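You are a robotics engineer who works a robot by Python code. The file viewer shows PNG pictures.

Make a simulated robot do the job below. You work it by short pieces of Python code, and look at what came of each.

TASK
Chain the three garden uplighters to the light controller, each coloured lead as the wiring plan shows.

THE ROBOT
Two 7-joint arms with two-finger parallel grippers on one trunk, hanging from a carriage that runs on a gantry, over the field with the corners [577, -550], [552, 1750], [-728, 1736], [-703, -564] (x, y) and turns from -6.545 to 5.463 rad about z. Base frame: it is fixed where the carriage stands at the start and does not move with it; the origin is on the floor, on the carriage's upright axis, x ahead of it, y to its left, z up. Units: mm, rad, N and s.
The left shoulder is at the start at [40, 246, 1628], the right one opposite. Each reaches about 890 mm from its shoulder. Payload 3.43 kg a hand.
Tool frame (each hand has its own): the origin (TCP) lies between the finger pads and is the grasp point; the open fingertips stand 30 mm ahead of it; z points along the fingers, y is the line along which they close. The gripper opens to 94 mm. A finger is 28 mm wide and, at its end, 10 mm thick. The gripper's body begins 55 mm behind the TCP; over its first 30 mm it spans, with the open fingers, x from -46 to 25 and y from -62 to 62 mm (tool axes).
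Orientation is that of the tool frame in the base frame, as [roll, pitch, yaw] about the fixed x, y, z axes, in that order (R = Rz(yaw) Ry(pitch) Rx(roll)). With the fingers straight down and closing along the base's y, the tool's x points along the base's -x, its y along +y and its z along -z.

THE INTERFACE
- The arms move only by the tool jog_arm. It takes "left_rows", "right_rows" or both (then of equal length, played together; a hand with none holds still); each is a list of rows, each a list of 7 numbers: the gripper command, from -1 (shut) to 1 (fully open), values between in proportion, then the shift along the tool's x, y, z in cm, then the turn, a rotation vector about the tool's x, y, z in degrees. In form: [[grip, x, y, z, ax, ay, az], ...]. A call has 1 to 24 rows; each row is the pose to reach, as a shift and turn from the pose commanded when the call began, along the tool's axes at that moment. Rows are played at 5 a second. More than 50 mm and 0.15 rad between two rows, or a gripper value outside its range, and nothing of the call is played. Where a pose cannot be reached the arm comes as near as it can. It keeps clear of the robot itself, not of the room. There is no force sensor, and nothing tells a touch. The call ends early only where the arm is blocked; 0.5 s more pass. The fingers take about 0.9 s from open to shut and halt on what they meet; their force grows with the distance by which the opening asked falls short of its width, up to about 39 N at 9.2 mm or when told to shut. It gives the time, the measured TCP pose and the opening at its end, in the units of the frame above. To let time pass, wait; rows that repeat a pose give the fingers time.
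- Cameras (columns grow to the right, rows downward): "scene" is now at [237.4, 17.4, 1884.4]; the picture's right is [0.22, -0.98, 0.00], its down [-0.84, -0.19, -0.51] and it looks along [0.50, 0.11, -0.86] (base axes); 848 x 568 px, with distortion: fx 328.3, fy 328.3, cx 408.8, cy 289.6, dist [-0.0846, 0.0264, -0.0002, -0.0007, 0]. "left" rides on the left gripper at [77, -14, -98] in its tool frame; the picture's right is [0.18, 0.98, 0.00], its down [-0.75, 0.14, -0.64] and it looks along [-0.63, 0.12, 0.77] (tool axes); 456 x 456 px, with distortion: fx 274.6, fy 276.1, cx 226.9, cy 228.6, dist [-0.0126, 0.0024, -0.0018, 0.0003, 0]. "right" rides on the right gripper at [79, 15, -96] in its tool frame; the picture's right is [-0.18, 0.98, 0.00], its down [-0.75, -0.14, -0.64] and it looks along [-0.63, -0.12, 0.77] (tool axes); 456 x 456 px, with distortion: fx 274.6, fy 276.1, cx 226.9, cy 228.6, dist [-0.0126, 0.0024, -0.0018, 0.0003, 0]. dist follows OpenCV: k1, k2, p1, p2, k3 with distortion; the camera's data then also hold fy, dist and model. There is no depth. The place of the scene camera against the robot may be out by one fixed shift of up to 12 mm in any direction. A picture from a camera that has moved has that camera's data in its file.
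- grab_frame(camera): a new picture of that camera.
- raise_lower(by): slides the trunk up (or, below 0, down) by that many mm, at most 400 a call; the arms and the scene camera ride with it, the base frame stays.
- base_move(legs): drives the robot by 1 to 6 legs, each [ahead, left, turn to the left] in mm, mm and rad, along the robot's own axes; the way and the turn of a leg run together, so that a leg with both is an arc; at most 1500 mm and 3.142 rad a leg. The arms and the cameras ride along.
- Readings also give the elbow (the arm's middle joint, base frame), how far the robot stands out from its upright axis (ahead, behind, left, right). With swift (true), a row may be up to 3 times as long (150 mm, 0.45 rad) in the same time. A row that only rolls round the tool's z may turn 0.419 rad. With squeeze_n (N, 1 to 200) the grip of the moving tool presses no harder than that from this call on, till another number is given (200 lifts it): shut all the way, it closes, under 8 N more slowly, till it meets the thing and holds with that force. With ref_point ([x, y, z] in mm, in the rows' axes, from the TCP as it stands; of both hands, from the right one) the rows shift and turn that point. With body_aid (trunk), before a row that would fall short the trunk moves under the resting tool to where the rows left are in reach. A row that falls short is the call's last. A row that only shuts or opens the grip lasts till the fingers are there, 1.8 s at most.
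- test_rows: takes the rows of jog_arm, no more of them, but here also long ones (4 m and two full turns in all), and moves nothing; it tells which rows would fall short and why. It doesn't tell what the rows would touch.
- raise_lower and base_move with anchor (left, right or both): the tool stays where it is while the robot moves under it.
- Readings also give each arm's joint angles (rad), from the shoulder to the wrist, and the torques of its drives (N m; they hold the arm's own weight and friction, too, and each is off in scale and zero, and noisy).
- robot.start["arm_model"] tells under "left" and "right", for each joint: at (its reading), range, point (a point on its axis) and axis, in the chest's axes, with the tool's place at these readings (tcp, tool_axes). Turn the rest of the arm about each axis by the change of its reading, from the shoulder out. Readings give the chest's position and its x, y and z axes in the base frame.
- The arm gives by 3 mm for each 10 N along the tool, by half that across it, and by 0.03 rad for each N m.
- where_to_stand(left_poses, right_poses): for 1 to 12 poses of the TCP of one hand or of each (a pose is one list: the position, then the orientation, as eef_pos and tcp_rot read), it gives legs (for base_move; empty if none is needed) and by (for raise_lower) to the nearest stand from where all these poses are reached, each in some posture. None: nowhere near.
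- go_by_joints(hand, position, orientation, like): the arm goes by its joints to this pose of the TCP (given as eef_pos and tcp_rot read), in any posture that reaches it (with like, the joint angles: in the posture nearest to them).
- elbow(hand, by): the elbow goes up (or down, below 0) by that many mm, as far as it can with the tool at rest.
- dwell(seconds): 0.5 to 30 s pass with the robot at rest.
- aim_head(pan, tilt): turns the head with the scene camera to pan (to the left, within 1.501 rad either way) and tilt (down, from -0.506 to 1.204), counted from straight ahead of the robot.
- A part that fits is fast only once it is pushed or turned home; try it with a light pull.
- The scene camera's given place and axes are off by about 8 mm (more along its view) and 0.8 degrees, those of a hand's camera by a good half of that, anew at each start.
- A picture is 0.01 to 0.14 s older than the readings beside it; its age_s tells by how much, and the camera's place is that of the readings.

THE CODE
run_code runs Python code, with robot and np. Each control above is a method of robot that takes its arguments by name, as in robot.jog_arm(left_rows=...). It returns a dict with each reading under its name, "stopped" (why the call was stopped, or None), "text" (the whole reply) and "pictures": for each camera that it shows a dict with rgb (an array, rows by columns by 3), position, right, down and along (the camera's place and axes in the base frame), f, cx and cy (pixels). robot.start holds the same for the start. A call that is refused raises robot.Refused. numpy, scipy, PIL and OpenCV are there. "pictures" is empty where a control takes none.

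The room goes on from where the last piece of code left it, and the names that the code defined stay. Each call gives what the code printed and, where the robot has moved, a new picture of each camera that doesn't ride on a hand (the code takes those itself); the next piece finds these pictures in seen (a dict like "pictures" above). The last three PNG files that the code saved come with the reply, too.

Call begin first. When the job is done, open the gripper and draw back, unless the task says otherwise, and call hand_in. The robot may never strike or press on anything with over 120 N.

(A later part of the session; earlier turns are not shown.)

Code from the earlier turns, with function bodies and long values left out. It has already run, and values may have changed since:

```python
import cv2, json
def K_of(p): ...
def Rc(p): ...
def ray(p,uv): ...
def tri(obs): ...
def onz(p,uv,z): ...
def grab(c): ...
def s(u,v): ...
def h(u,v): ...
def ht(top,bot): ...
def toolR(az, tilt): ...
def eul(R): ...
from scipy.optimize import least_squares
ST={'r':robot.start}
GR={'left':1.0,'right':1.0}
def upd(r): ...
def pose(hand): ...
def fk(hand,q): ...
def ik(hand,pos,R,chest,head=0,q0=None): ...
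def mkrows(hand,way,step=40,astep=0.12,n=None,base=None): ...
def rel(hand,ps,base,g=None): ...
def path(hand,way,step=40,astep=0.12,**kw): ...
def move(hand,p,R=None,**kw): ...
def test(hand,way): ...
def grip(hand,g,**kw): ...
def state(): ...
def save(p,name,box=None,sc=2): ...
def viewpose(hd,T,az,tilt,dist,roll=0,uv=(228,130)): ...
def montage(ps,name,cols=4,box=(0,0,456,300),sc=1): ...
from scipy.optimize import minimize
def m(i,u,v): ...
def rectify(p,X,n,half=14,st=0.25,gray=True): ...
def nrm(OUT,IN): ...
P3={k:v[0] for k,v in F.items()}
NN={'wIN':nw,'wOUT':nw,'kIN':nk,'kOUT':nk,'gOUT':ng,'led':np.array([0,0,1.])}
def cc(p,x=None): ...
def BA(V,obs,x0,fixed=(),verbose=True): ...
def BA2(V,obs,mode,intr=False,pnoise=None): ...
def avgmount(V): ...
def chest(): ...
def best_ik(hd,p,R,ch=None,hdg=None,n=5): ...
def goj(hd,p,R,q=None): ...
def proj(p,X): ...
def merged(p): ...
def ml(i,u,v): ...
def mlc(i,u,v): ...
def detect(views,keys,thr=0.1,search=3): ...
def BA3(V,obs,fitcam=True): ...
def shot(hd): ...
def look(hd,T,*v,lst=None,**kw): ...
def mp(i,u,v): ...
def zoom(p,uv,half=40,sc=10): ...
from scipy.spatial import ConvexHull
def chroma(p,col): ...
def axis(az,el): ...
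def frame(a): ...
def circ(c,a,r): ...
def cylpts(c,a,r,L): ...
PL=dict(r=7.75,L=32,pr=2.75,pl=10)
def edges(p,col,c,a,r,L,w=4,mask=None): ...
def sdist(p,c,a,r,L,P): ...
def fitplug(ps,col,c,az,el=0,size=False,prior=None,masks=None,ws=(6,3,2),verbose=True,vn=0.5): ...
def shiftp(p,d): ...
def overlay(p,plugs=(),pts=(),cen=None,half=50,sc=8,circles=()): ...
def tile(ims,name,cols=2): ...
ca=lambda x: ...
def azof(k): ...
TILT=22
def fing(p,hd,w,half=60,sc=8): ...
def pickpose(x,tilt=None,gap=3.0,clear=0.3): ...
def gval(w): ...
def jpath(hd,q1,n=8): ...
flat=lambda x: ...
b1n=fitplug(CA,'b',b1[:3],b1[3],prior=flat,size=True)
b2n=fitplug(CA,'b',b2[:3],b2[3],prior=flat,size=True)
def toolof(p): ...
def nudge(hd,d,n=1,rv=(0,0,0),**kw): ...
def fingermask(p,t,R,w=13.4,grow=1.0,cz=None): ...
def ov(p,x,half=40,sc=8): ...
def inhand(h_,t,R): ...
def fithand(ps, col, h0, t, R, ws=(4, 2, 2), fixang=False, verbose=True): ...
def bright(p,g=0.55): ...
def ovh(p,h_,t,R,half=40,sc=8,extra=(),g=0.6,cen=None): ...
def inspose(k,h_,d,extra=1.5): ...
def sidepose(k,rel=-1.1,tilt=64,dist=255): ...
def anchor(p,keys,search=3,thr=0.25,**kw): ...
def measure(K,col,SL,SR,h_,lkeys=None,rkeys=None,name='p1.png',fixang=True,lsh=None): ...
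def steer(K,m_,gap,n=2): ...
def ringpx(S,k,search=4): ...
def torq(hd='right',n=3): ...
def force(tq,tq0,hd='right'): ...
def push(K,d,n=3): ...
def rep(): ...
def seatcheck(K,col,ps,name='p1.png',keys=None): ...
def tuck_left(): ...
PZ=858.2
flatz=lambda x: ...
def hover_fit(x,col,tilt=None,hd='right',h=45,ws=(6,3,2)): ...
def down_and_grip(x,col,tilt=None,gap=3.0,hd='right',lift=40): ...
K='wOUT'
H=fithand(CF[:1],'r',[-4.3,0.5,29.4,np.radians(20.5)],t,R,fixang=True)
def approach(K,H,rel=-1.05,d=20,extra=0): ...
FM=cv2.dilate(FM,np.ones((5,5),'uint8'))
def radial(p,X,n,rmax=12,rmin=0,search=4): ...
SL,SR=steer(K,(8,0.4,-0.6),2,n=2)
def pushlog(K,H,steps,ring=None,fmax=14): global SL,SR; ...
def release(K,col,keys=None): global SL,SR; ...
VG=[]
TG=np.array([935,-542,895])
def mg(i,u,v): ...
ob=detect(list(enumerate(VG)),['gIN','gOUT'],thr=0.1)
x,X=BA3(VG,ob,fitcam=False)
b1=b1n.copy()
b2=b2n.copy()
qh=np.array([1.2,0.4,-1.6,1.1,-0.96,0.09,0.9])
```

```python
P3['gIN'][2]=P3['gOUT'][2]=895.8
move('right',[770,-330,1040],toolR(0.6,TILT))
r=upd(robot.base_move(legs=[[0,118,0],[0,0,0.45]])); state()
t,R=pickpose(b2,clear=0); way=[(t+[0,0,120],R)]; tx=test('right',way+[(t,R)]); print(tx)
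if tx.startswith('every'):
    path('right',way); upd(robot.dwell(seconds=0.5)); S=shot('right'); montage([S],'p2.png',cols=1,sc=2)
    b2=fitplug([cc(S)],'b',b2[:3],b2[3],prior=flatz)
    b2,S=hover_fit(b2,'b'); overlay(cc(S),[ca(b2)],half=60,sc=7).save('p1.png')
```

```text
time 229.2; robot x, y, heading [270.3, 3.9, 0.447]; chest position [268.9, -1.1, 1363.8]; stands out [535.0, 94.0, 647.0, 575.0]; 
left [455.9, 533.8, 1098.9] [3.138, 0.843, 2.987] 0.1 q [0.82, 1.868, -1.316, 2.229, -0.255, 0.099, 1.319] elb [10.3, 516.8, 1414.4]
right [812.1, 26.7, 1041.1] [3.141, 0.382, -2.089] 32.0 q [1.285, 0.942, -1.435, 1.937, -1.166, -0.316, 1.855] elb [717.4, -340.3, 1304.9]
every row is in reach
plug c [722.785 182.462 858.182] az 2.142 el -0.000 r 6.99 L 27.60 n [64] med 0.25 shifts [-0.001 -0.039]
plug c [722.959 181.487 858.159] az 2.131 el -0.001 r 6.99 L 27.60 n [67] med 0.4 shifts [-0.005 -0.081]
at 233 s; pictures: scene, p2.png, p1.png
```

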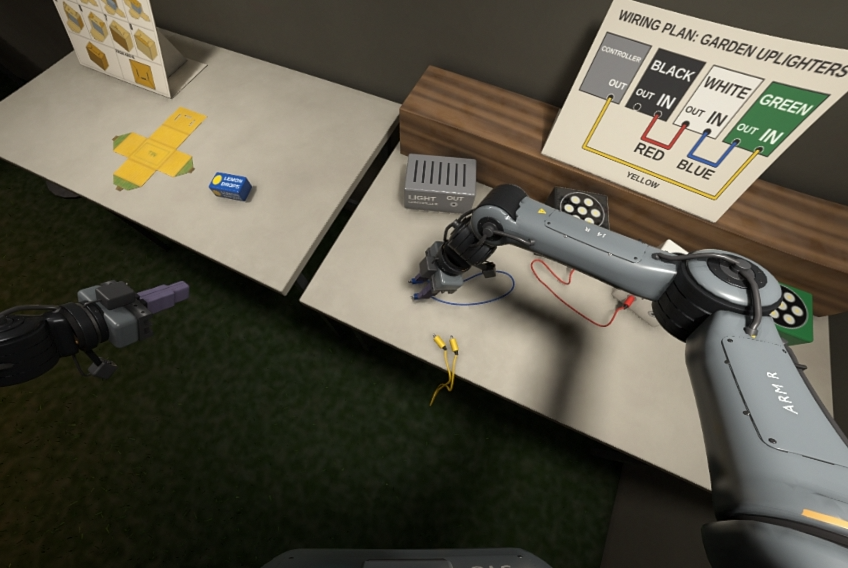

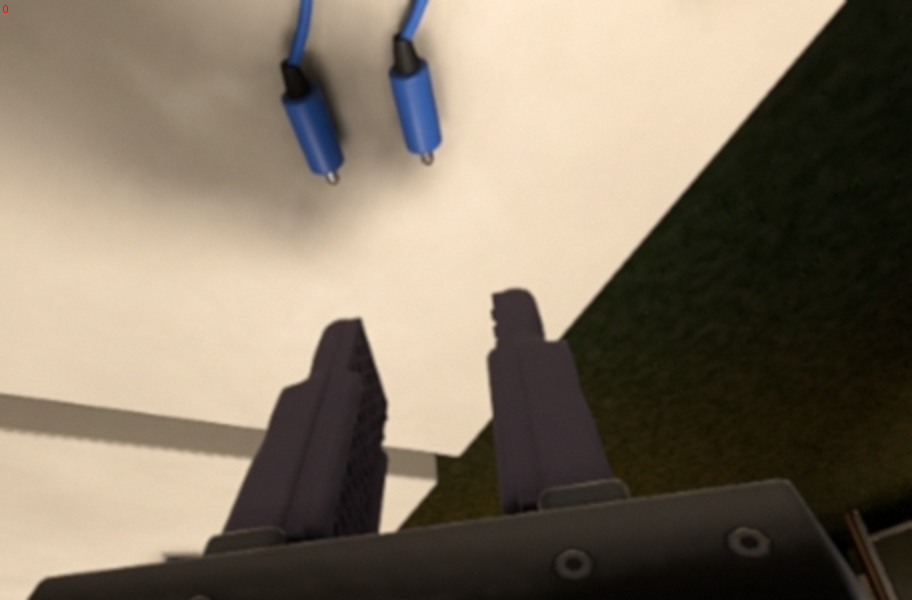

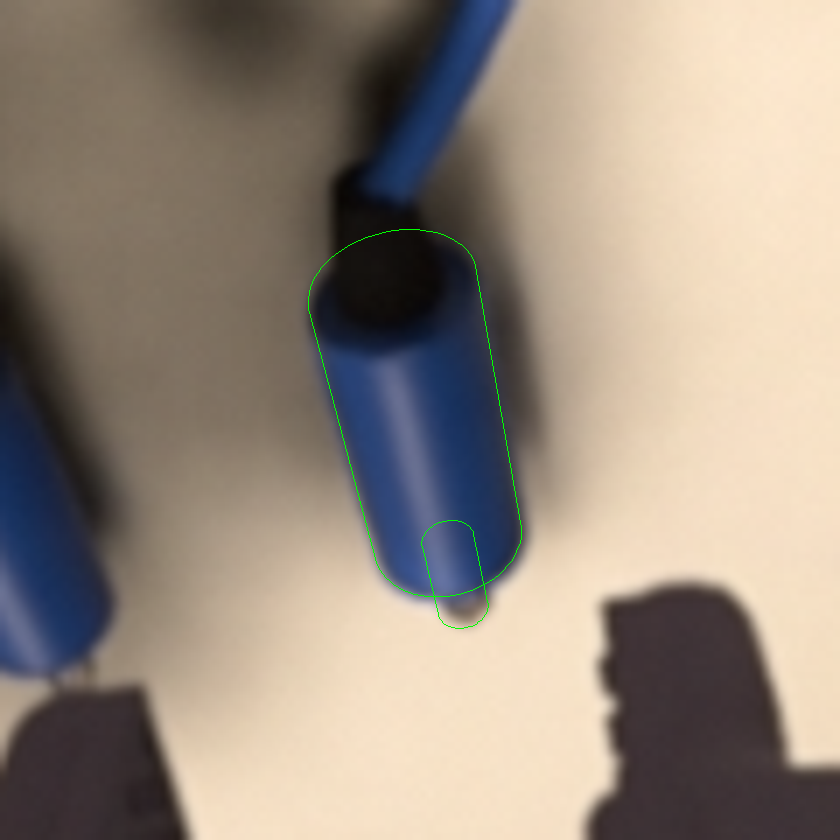

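```python
down_and_grip(b2,'b')
K='wIN'; H=np.array([-4.4,0.5,29.2,np.radians(21)]); t,R=pose('right')
if 11.5<ST['r']['right_grip_width']<14.5:
    way=[(np.array([720,120,965]),R),(np.array([720,-80,965]),toolR(0.9,TILT))]
    tx=test('right',way); print(tx)
    if tx.startswith('every'):
        path('right',way,step=20,astep=0.1)
        r=upd(robot.base_move(legs=[[0,0,-0.447],[0,-100,0]],anchor='right')); state()
```

```text
plug c [723.374 181.473 858.197] az 2.137 el -0.000 r 7.00 L 27.60 n [68] med 0.28 shifts [-0.001 -0.009]
at [731.457 168.562 883.537] wanted [730.578 170.152 884.06 ]
grip 13.5
lifted 13.5
every row is in reach
time 249.4; robot x, y, heading [267.4, -97.9, -0.001]; chest position [268.9, -99.6, 1364.4]; stands out [489.0, 94.0, 647.0, 406.0]; 
left [667.0, 300.6, 1098.9] [3.137, 0.844, 2.536] 0.1 q [0.819, 1.866, -1.318, 2.227, -0.253, 0.098, 1.318] elb [260.7, 479.2, 1419.2]
right [718.6, -83.3, 962.0] [3.139, 0.385, -2.246] 13.5 q [1.159, 0.386, -1.545, 1.738, -1.096, -0.529, 1.826] elb [606.8, -443.9, 1236.1]
at 249 s; pictures: scene, p1.png
```

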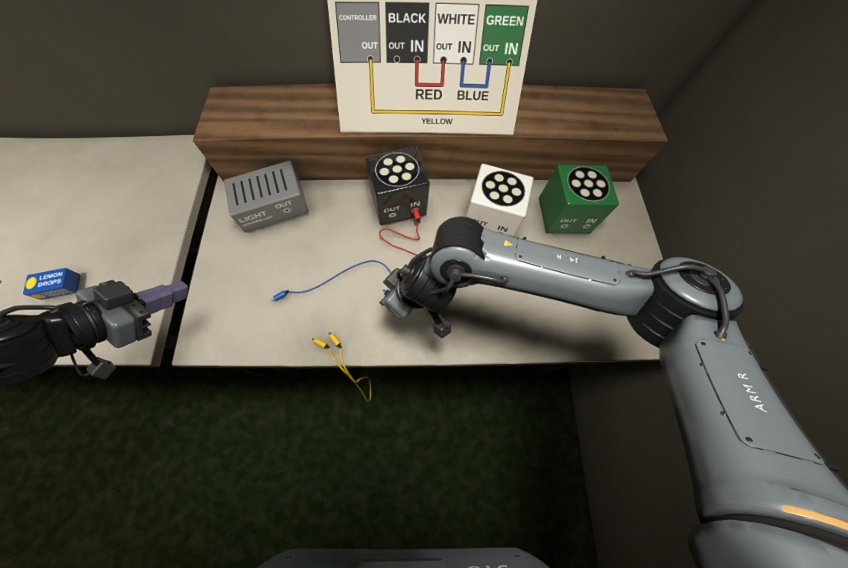

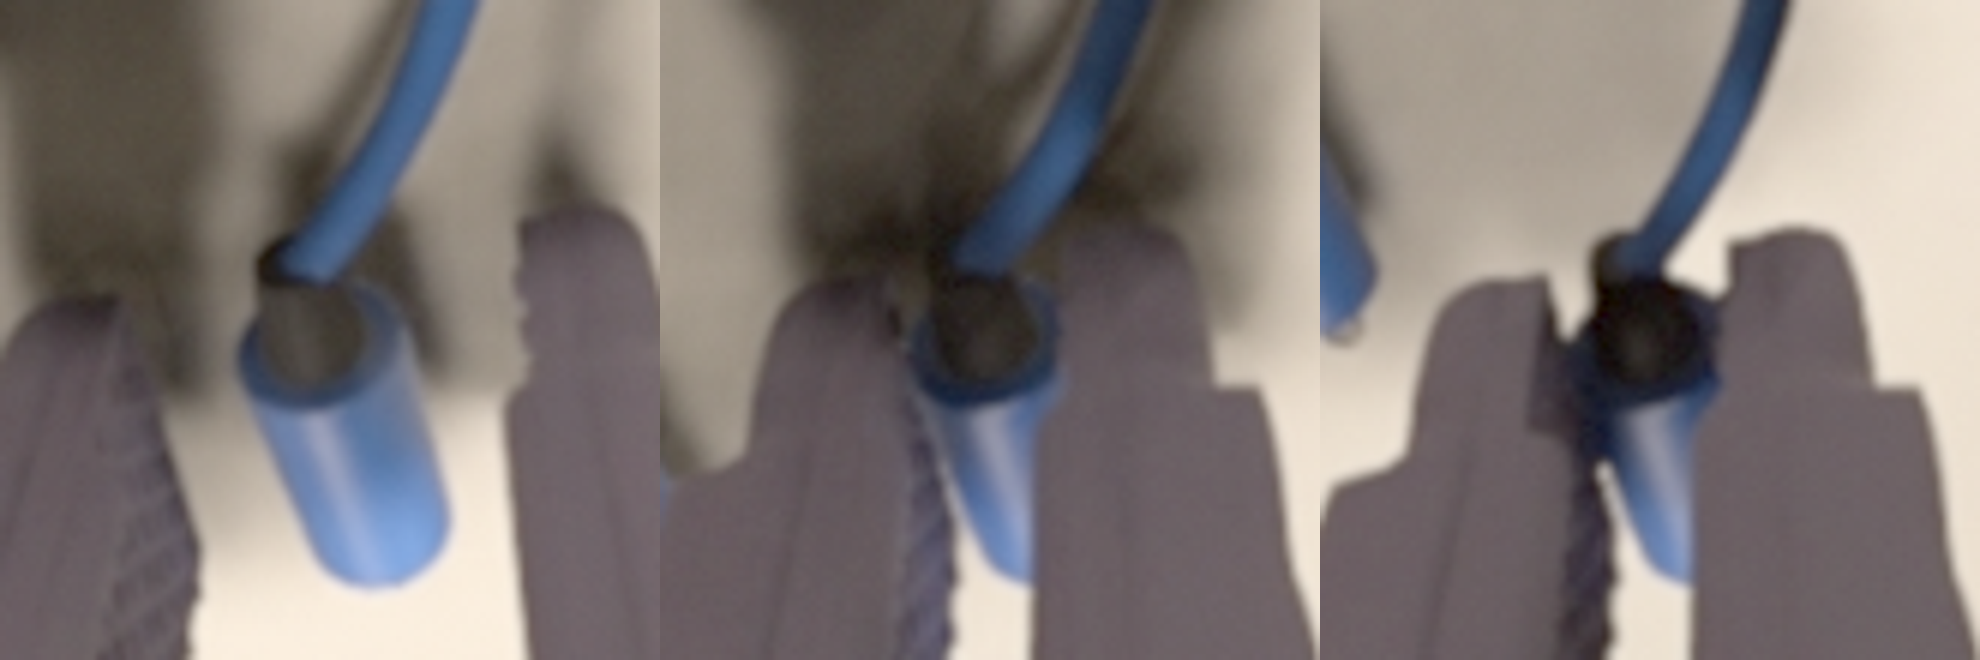

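```python
tp,Rp=inspose(K,H,60,extra=0); print(tp)
way=[(np.array([730,-250,960]),toolR(0.3,TILT)),(np.array([770,-390,955]),toolR(0.0,TILT)),(tp+[0,0,25],Rp)]
tx=test('right',way+[inspose(K,H,-10,0)]); print(tx)
if tx.startswith('every'):
    path('right',way,step=20,astep=0.1)
    r=upd(robot.base_move(legs=[[0,-40,0]],anchor='right'))
    save(grab('scene'),'p2.png',box=(150,130,700,420),sc=2.5)
    t,R=pose('right'); tip=t+R[:,2]*28
    move('left',[740,50,1040],toolR(-1.2,58))
    VF=[]; look('left',tip,azof(K)-1.3,64,255,0,lst=VF,uv=(228,100)); state()
    SR=shot('right'); t,R=toolof(SR); CF=[cc(VF[0]),cc(SR)]
    fithand(CF[:1],'b',H,t,R); Hn=fithand(CF[:1],'b',H,t,R,fixang=True); tile([ovh(p,Hn,t,R,sc=10) for p in CF],'p1.png')
```

```text
[ 816.286 -309.336  921.183]
every row is in reach
(np.float64(-1.6112154492877675), 64, 255, 0) [ 833.183 -185.592  997.561] [1.089, 0.38, -1.449, 1.131, -0.641, 0.548, 0.702] [599.6, 203.4, 1220.3]
time 260.7; robot x, y, heading [269.9, -140.9, 0.001]; chest position [267.8, -139.5, 1365.0]; stands out [626.0, 94.0, 419.0, 468.0]; 
left [831.8, -183.5, 999.1] [-3.138, 1.12, 1.534] 0.1 q [1.089, 0.38, -1.449, 1.131, -0.641, 0.548, 0.702] elb [599.6, 203.4, 1220.3]
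right [816.1, -309.6, 946.8] [3.137, 0.371, 2.83] 13.5 q [1.124, 0.541, -1.428, 1.532, -1.302, -0.721, 2.742] elb [586.9, -535.4, 1236.7]
in hand [-6.125  0.5   30.904] ang 16.1 [17] med 0.16
in hand [-19.239   0.5    35.176] ang 21.0 [13] med 0.23
at 261 s; pictures: scene, p2.png, p1.png
```

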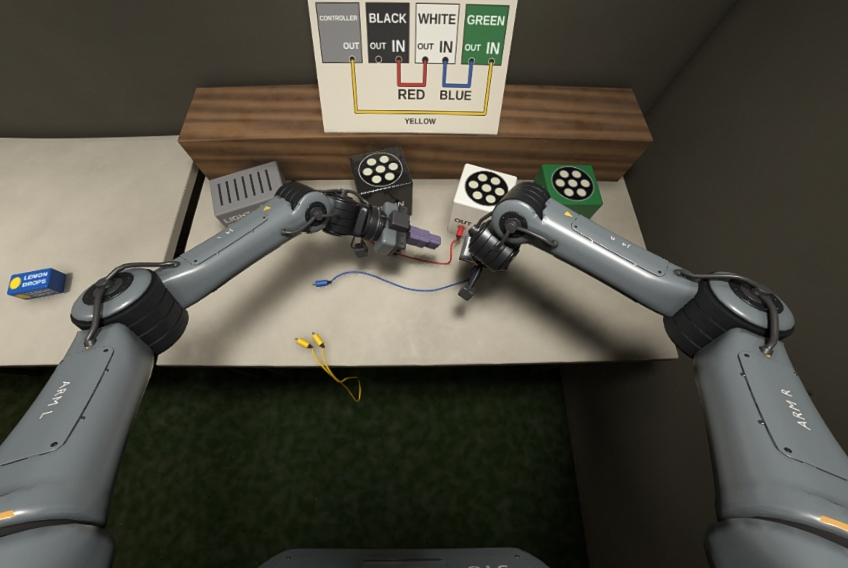

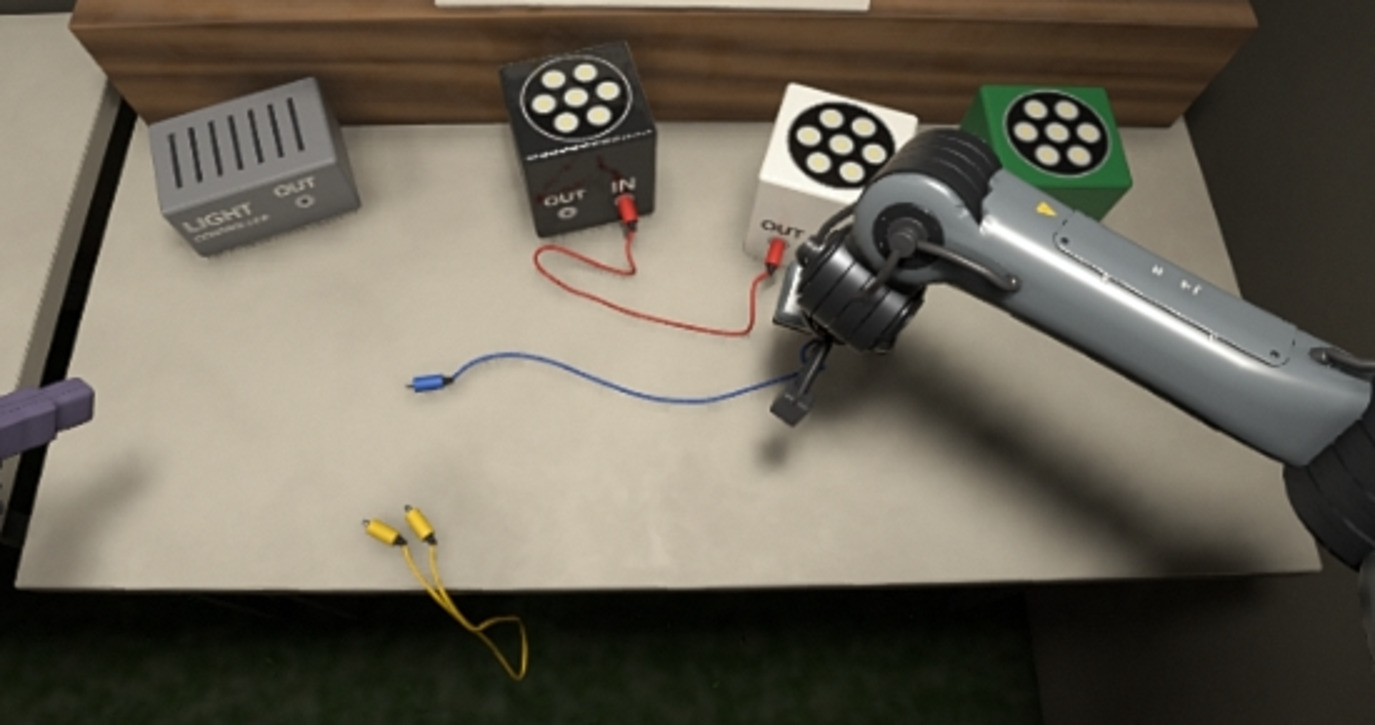

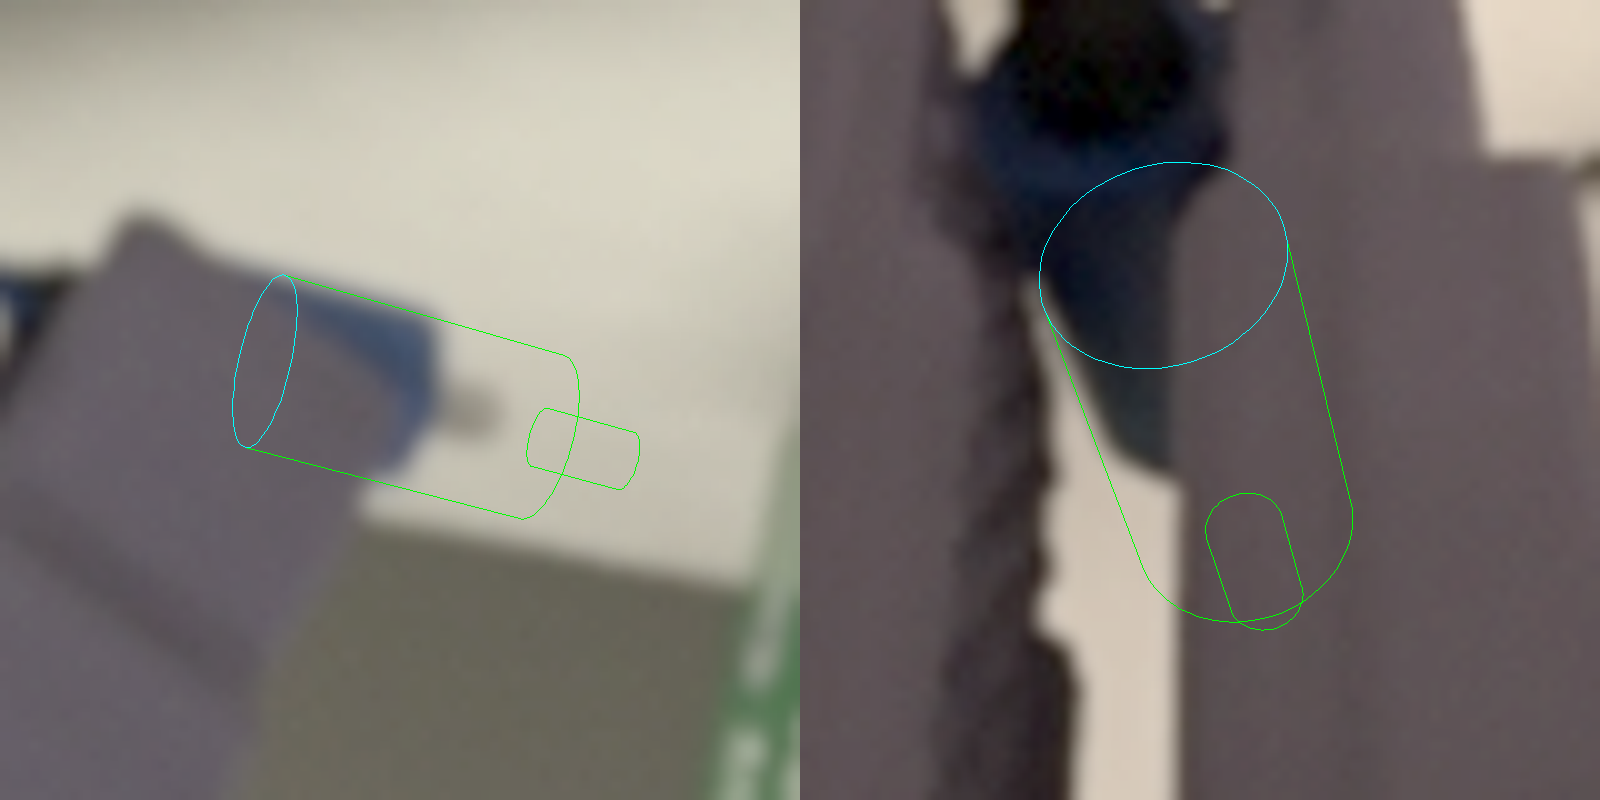

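```python
def fithand(ps,col,h0,t,R,ws=(4,2,2),fixang=False,verbose=True):
    h_=np.array(h0,float); mk=[fingermask(p,t,R,grow=2.0) for p in ps]
    for w in ws:
        c,a=inhand(h_,t,R); E=[edges(p,col,c,a,PL['r']-.2,PL['L']-.6,w,m_)[0] for p,m_ in zip(ps,mk)]
        def f(x):
            c,a=inhand([x[0],h_[1],x[1],x[2]],t,R)
            return np.concatenate([sdist(p,c,a,PL['r']-.2,PL['L']-.6,e)/.4 for p,e in zip(ps,E) if len(e)]+[[(x[2]-h0[3])*(1000 if fixang else 2),(x[0]-h0[0])/1.0,(x[1]-h0[2])/1.5]])
        o=least_squares(f,h_[[0,2,3]],loss='soft_l1',x_scale=[1,1,.05]); h_[[0,2,3]]=o.x
    if verbose: print('in hand',h_[:3],'ang',round(np.degrees(h_[3]),1),[len(e) for e in E],'med',round(np.median(np.abs(o.fun))*.4,2))
    return h_
Hn=fithand(CF[:1],'b',H,t,R,fixang=True); tile([ovh(CF[0],Hn,t,R,sc=10),ovh(CF[1],H,t,R,sc=10)],'p2.png')
H=np.array([-4.7,0.6,29.0,np.radians(21)])
SL,SR=approach(K,H,-1.05)
if SL is not None:
    montage([SL,SR],'p3.png',cols=2,sc=2); m_=measure(K,'b',SL,SR,H,lkeys=[K])
```

```text
in hand [-6.014  0.5   30.208] ang 21.0 [15] med 0.35
[ 877.132 -211.223  972.255] every row is in reach every row is in reach
time 263.5; robot x, y, heading [269.9, -140.9, 0.001]; chest position [267.8, -139.5, 1365.0]; stands out [647.0, 94.0, 388.0, 456.0]; 
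left [876.8, -210.5, 970.0] [-3.132, 1.117, 1.791] 0.1 q [1.002, 0.279, -1.374, 1.012, -0.503, 0.361, 0.773] elb [593.7, 170.8, 1192.3]
right [853.6, -319.9, 920.7] [3.139, 0.369, 2.83] 13.5 q [1.115, 0.497, -1.443, 1.339, -1.159, -0.679, 2.552] elb [590.6, -518.5, 1231.9]
   left wIN shift px [0.095 0.42 ] 0.031
in hand [-4.58  0.6  29.76] ang 21.0 [11] med 0.23
pin tip: gap 20.1  left 0.2  up -1.4 | from readings: gap 20.4 left 0.3 up -0.6 | ring cost 0.624 resid [0.13  0.858]
at 263 s; pictures: scene, p2.png, p3.png, p1.png
```

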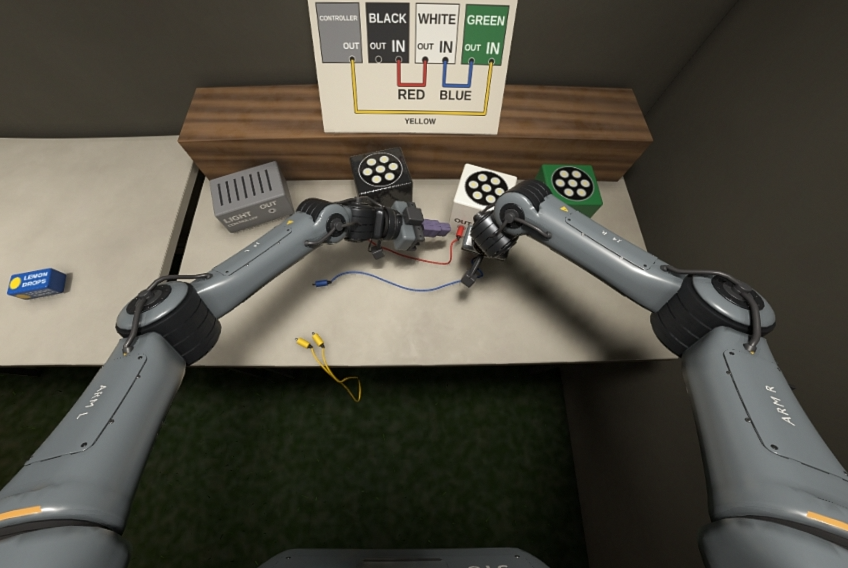

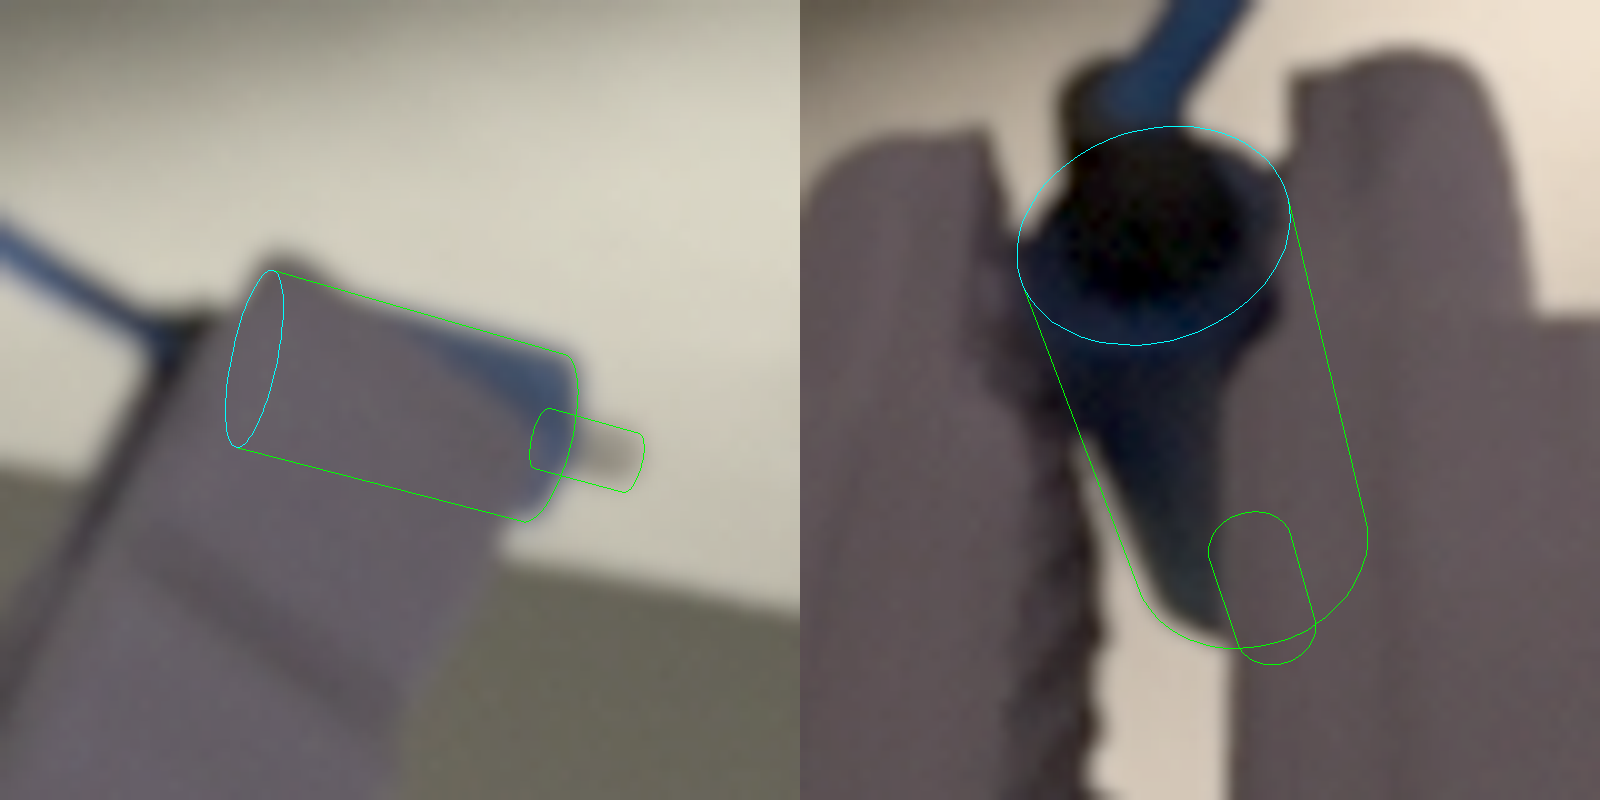

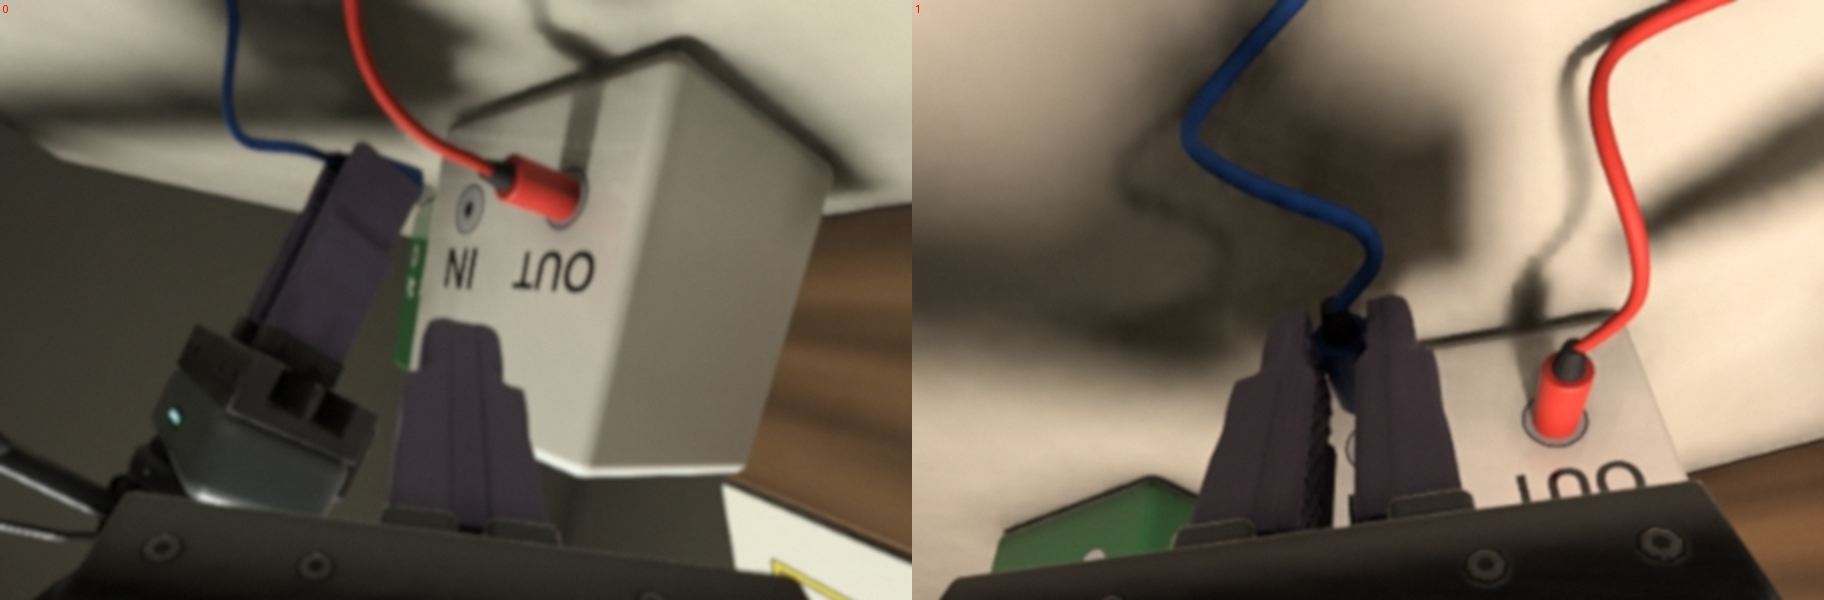

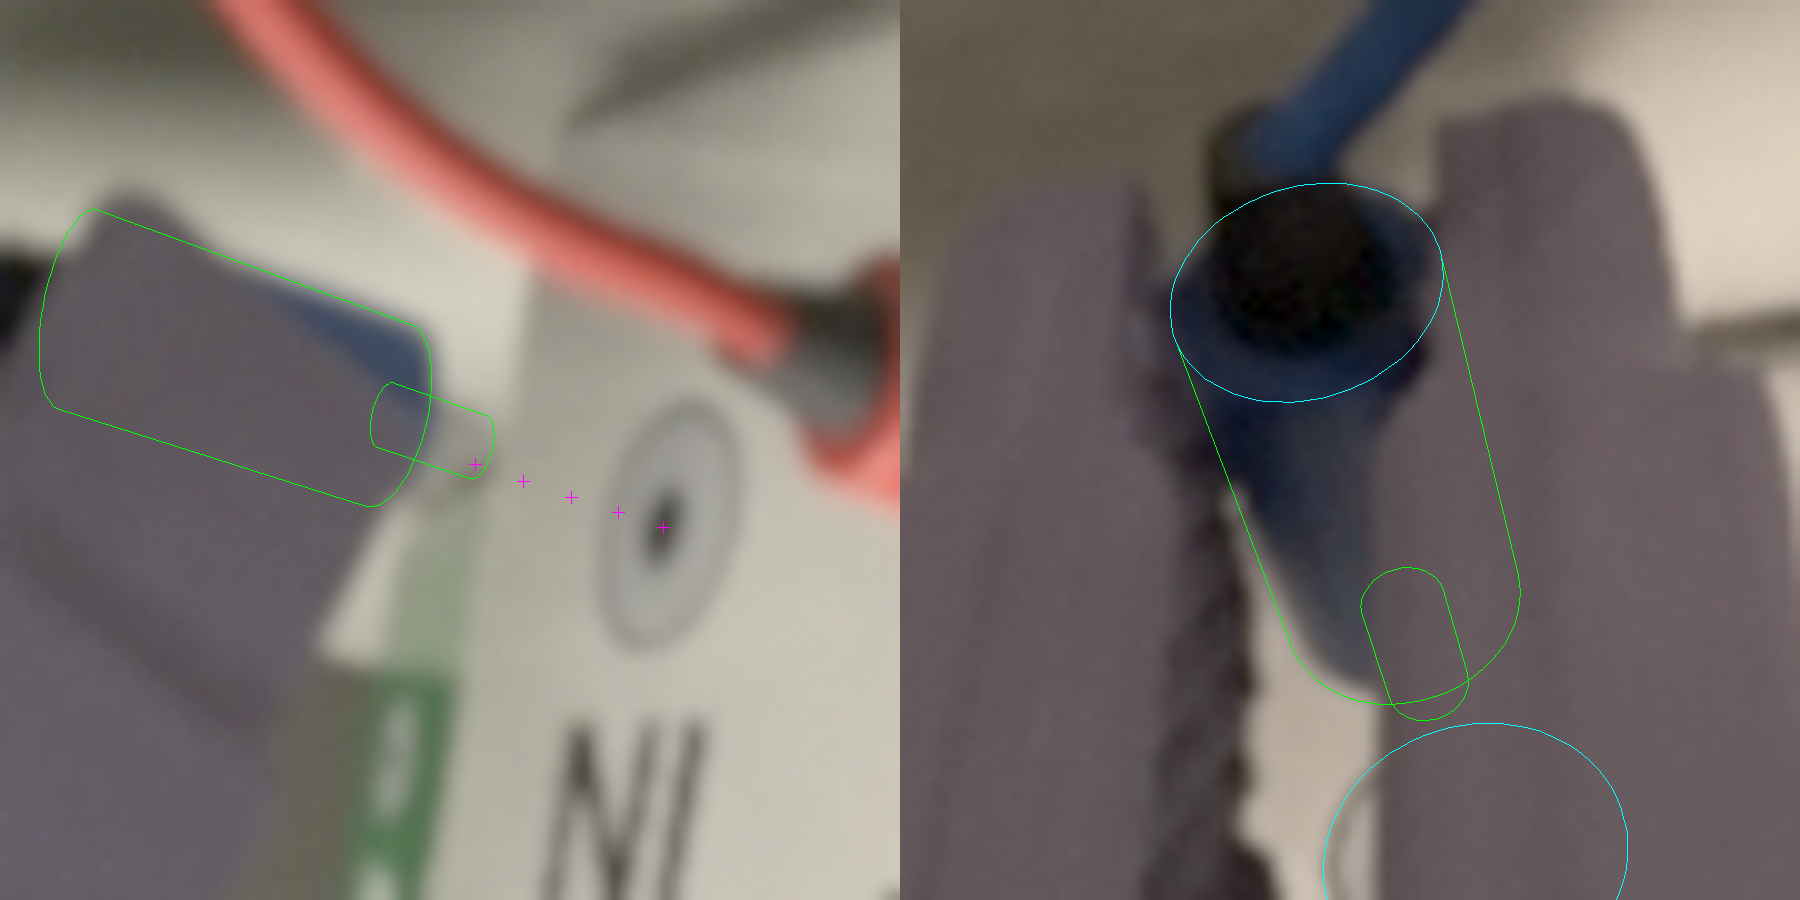

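```python
PLUGGED=['kIN','wOUT']
def occl(p):
    M=FM.copy() if (p['cam']=='right' and GR['right']<-.9) else np.zeros((456,456),'uint8')
    for k in PLUGGED:
        P=cylpts(P3[k]+NN[k]*14.6,-NN[k],7,28)
        if np.min((P-p['position'])@p['along'])<20: continue
        uv=proj(p,P)
        if np.abs(uv).max()>2000: continue
        m_=np.zeros((456,456),'uint8'); cv2.fillPoly(m_,[np.round(uv[ConvexHull(uv).vertices]).astype('int32')],1); M|=cv2.dilate(m_,np.ones((5,5),'uint8'))
    return M
def radial(p,X,n,rmax=12,rmin=0,search=4):
    I,A,B,a,b=rectify(p,X,n,half=rmax+search+1,st=0.4)
    I=np.log(np.maximum(I,1)+15); M=occl(p)
    uv=np.clip(np.round(proj(p,np.array(X)+A[...,None]*a+B[...,None]*b)).astype(int),0,455); vis=1.0-M[uv[...,1],uv[...,0]]
    def cost(c):
        r=np.hypot(A-c[0],B-c[1]); w=np.clip((rmax-r)/1.0,0,1)*np.clip((r-rmin+1)/1.0,0,1)*vis; mk=w>0
        if mk.sum()<200: return 9
        rr=r[mk]; ww=np.sqrt(w[mk]); kn=np.arange(max(0,rmin-1),rmax+.7,.7)
        Bm=np.c_[np.maximum(0,1-np.abs(rr[:,None]-kn)/.7),(A[mk]-c[0]),(B[mk]-c[1])]*ww[:,None]; y=I[mk]*ww
        co=np.linalg.solve(Bm.T@Bm+1e-6*np.eye(Bm.shape[1]),Bm.T@y); res=y-Bm@co
        B0=np.c_[np.ones(mk.sum()),A[mk],B[mk]]*ww[:,None]; r0=y-B0@np.linalg.lstsq(B0,y,rcond=None)[0]
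        return (res@res)/(r0@r0)
    gs=np.arange(-search,search+.1,0.67); best=min(((cost((x,y)),x,y) for x in gs for y in gs))
    o=minimize(cost,best[1:],method='Nelder-Mead',options=dict(xatol=0.01,fatol=1e-5,initial_simplex=np.array([best[1:],(best[1]+.5,best[2]),(best[1],best[2]+.5)])))
    return proj(p,np.array(X)+o.x[0]*a+o.x[1]*b),o.fun,o.x
m_=measure(K,'b',SL,SR,H,lkeys=[K])
SL,SR=steer(K,(20.1,0.1,-0.9),7,n=4); m_=measure(K,'b',SL,SR,H,lkeys=[K])
```

```text
left wIN shift px [0.094 0.411] 0.031
in hand [-4.583  0.6   29.76 ] ang 21.0 [11] med 0.23
pin tip: gap 20.1  left 0.2  up -1.4 | from readings: gap 20.4 left 0.3 up -0.6 | ring cost 0.141 resid [0.138 0.915]
   left wIN shift px [-0.052  0.354] 0.067
in hand [-5.489  0.6   30.8  ] ang 21.0 [12] med 0.21
pin tip: gap 6.1  left -0.2  up -0.8 | from readings: gap 7.1 left -0.7 up 0.5 | ring cost 0.181 resid [0.121 0.78 ]
at 265 s; pictures: scene, p1.png
```

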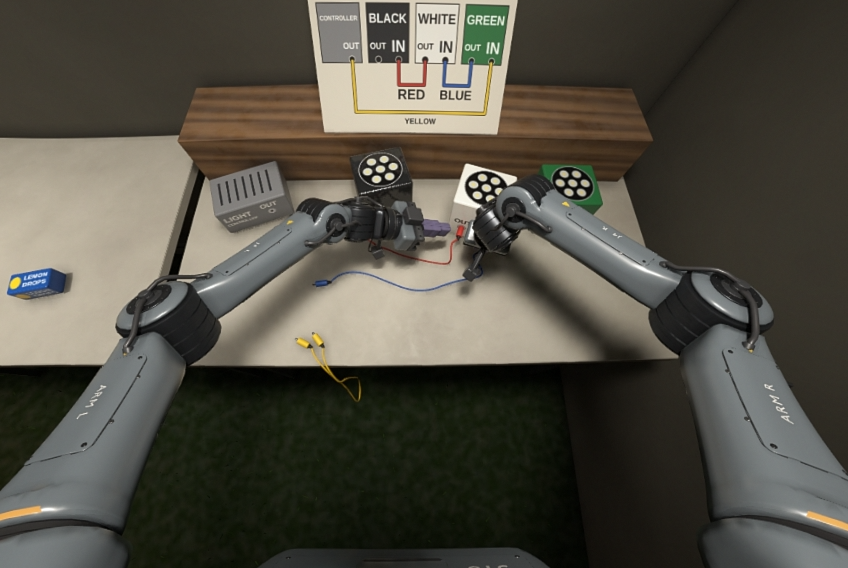

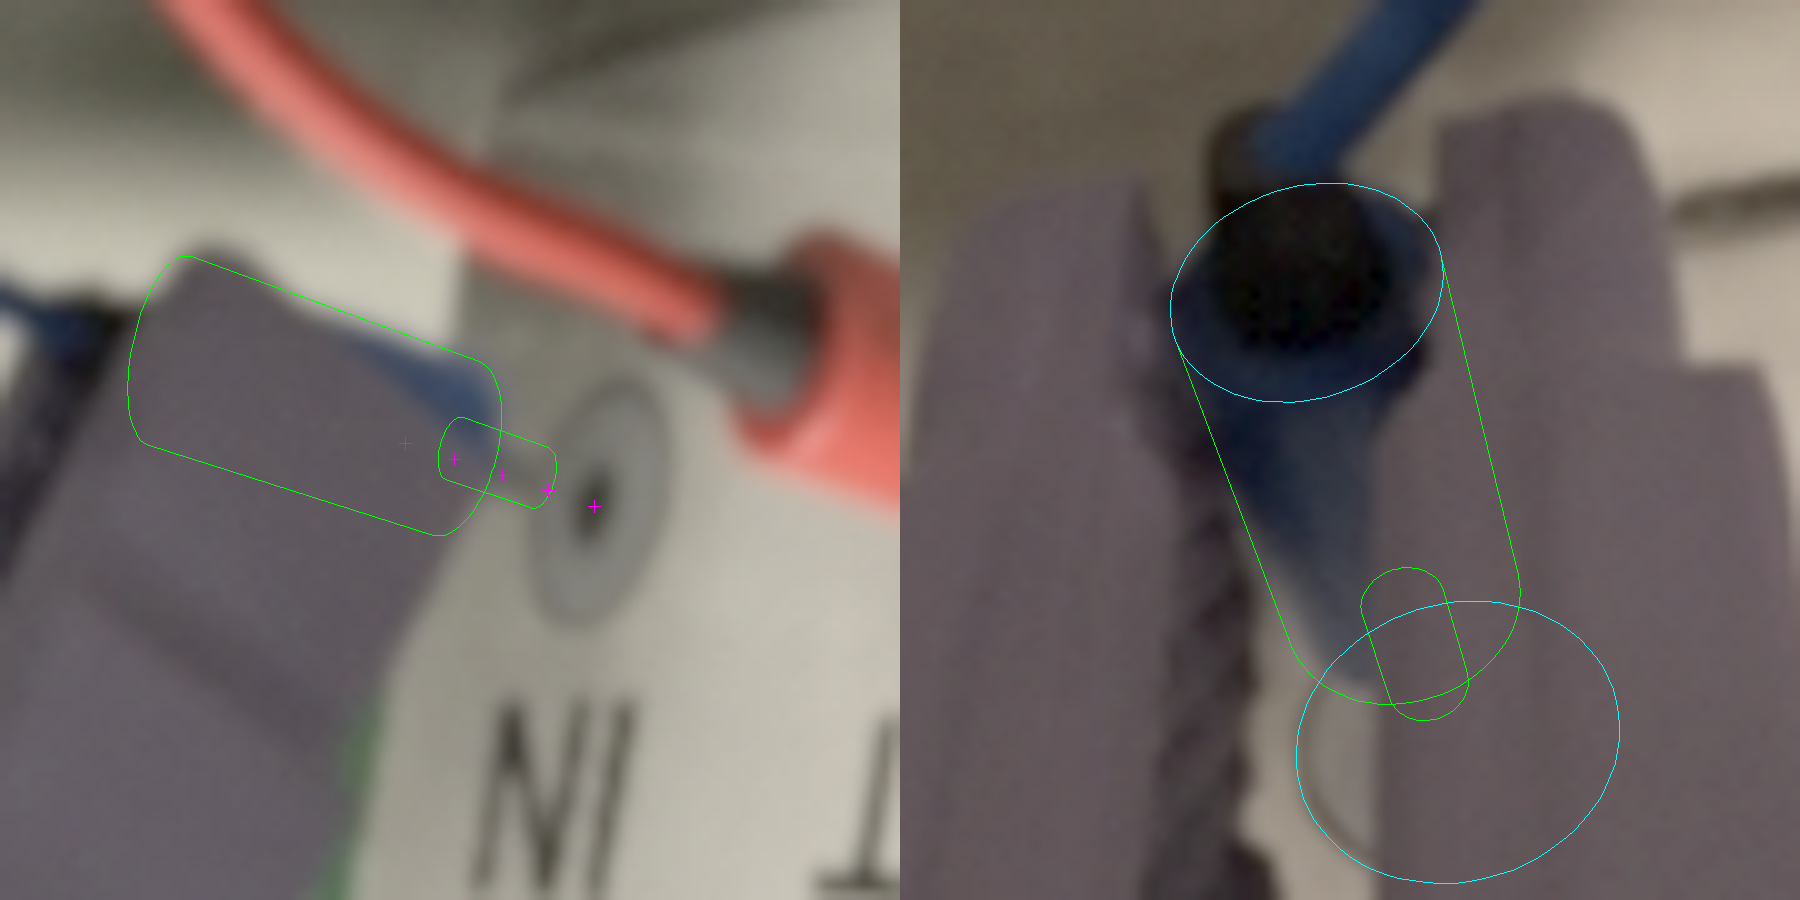

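```python
SL,SR=steer(K,(6.5,-0.3,-0.3),2,n=2); m_=measure(K,'b',SL,SR,H,lsh=ST['lsh'],name='p2.png'); tq0=torq()
if abs(m_[1])<0.9 and -1.3<m_[2]<0.6: pushlog(K,H,[5,4,3,3])
```

```text
in hand [-5.513  0.6   31.675] ang 21.0 [11] med 0.1
pin tip: gap 1.0  left -0.0  up -0.8 | from readings: gap 1.9 left -1.1 up 1.1 | ring cost 0.191 resid [0.157 1.004]
step  5.0  F along   3.1 left -0.6 up -1.0 | gap   0.3 left  0.3 up -0.0 | w 13.5 [325.44  188.616]
step  4.0  F along   6.3 left -0.1 up -2.0 | gap  -2.7 left  0.2 up  1.3 | w 13.5 [325.994 186.366]
step  3.0  F along   9.4 left -0.6 up -3.8 | gap  -4.2 left -0.1 up  0.6 | w 13.5 [326.203 185.42 ]
step  3.0  F along   7.1 left  0.4 up -2.4 | gap  -8.2 left -0.4 up  0.4 | w 13.5 [327.181 181.097]
at 275 s; pictures: scene, p2.png, p1.png
```

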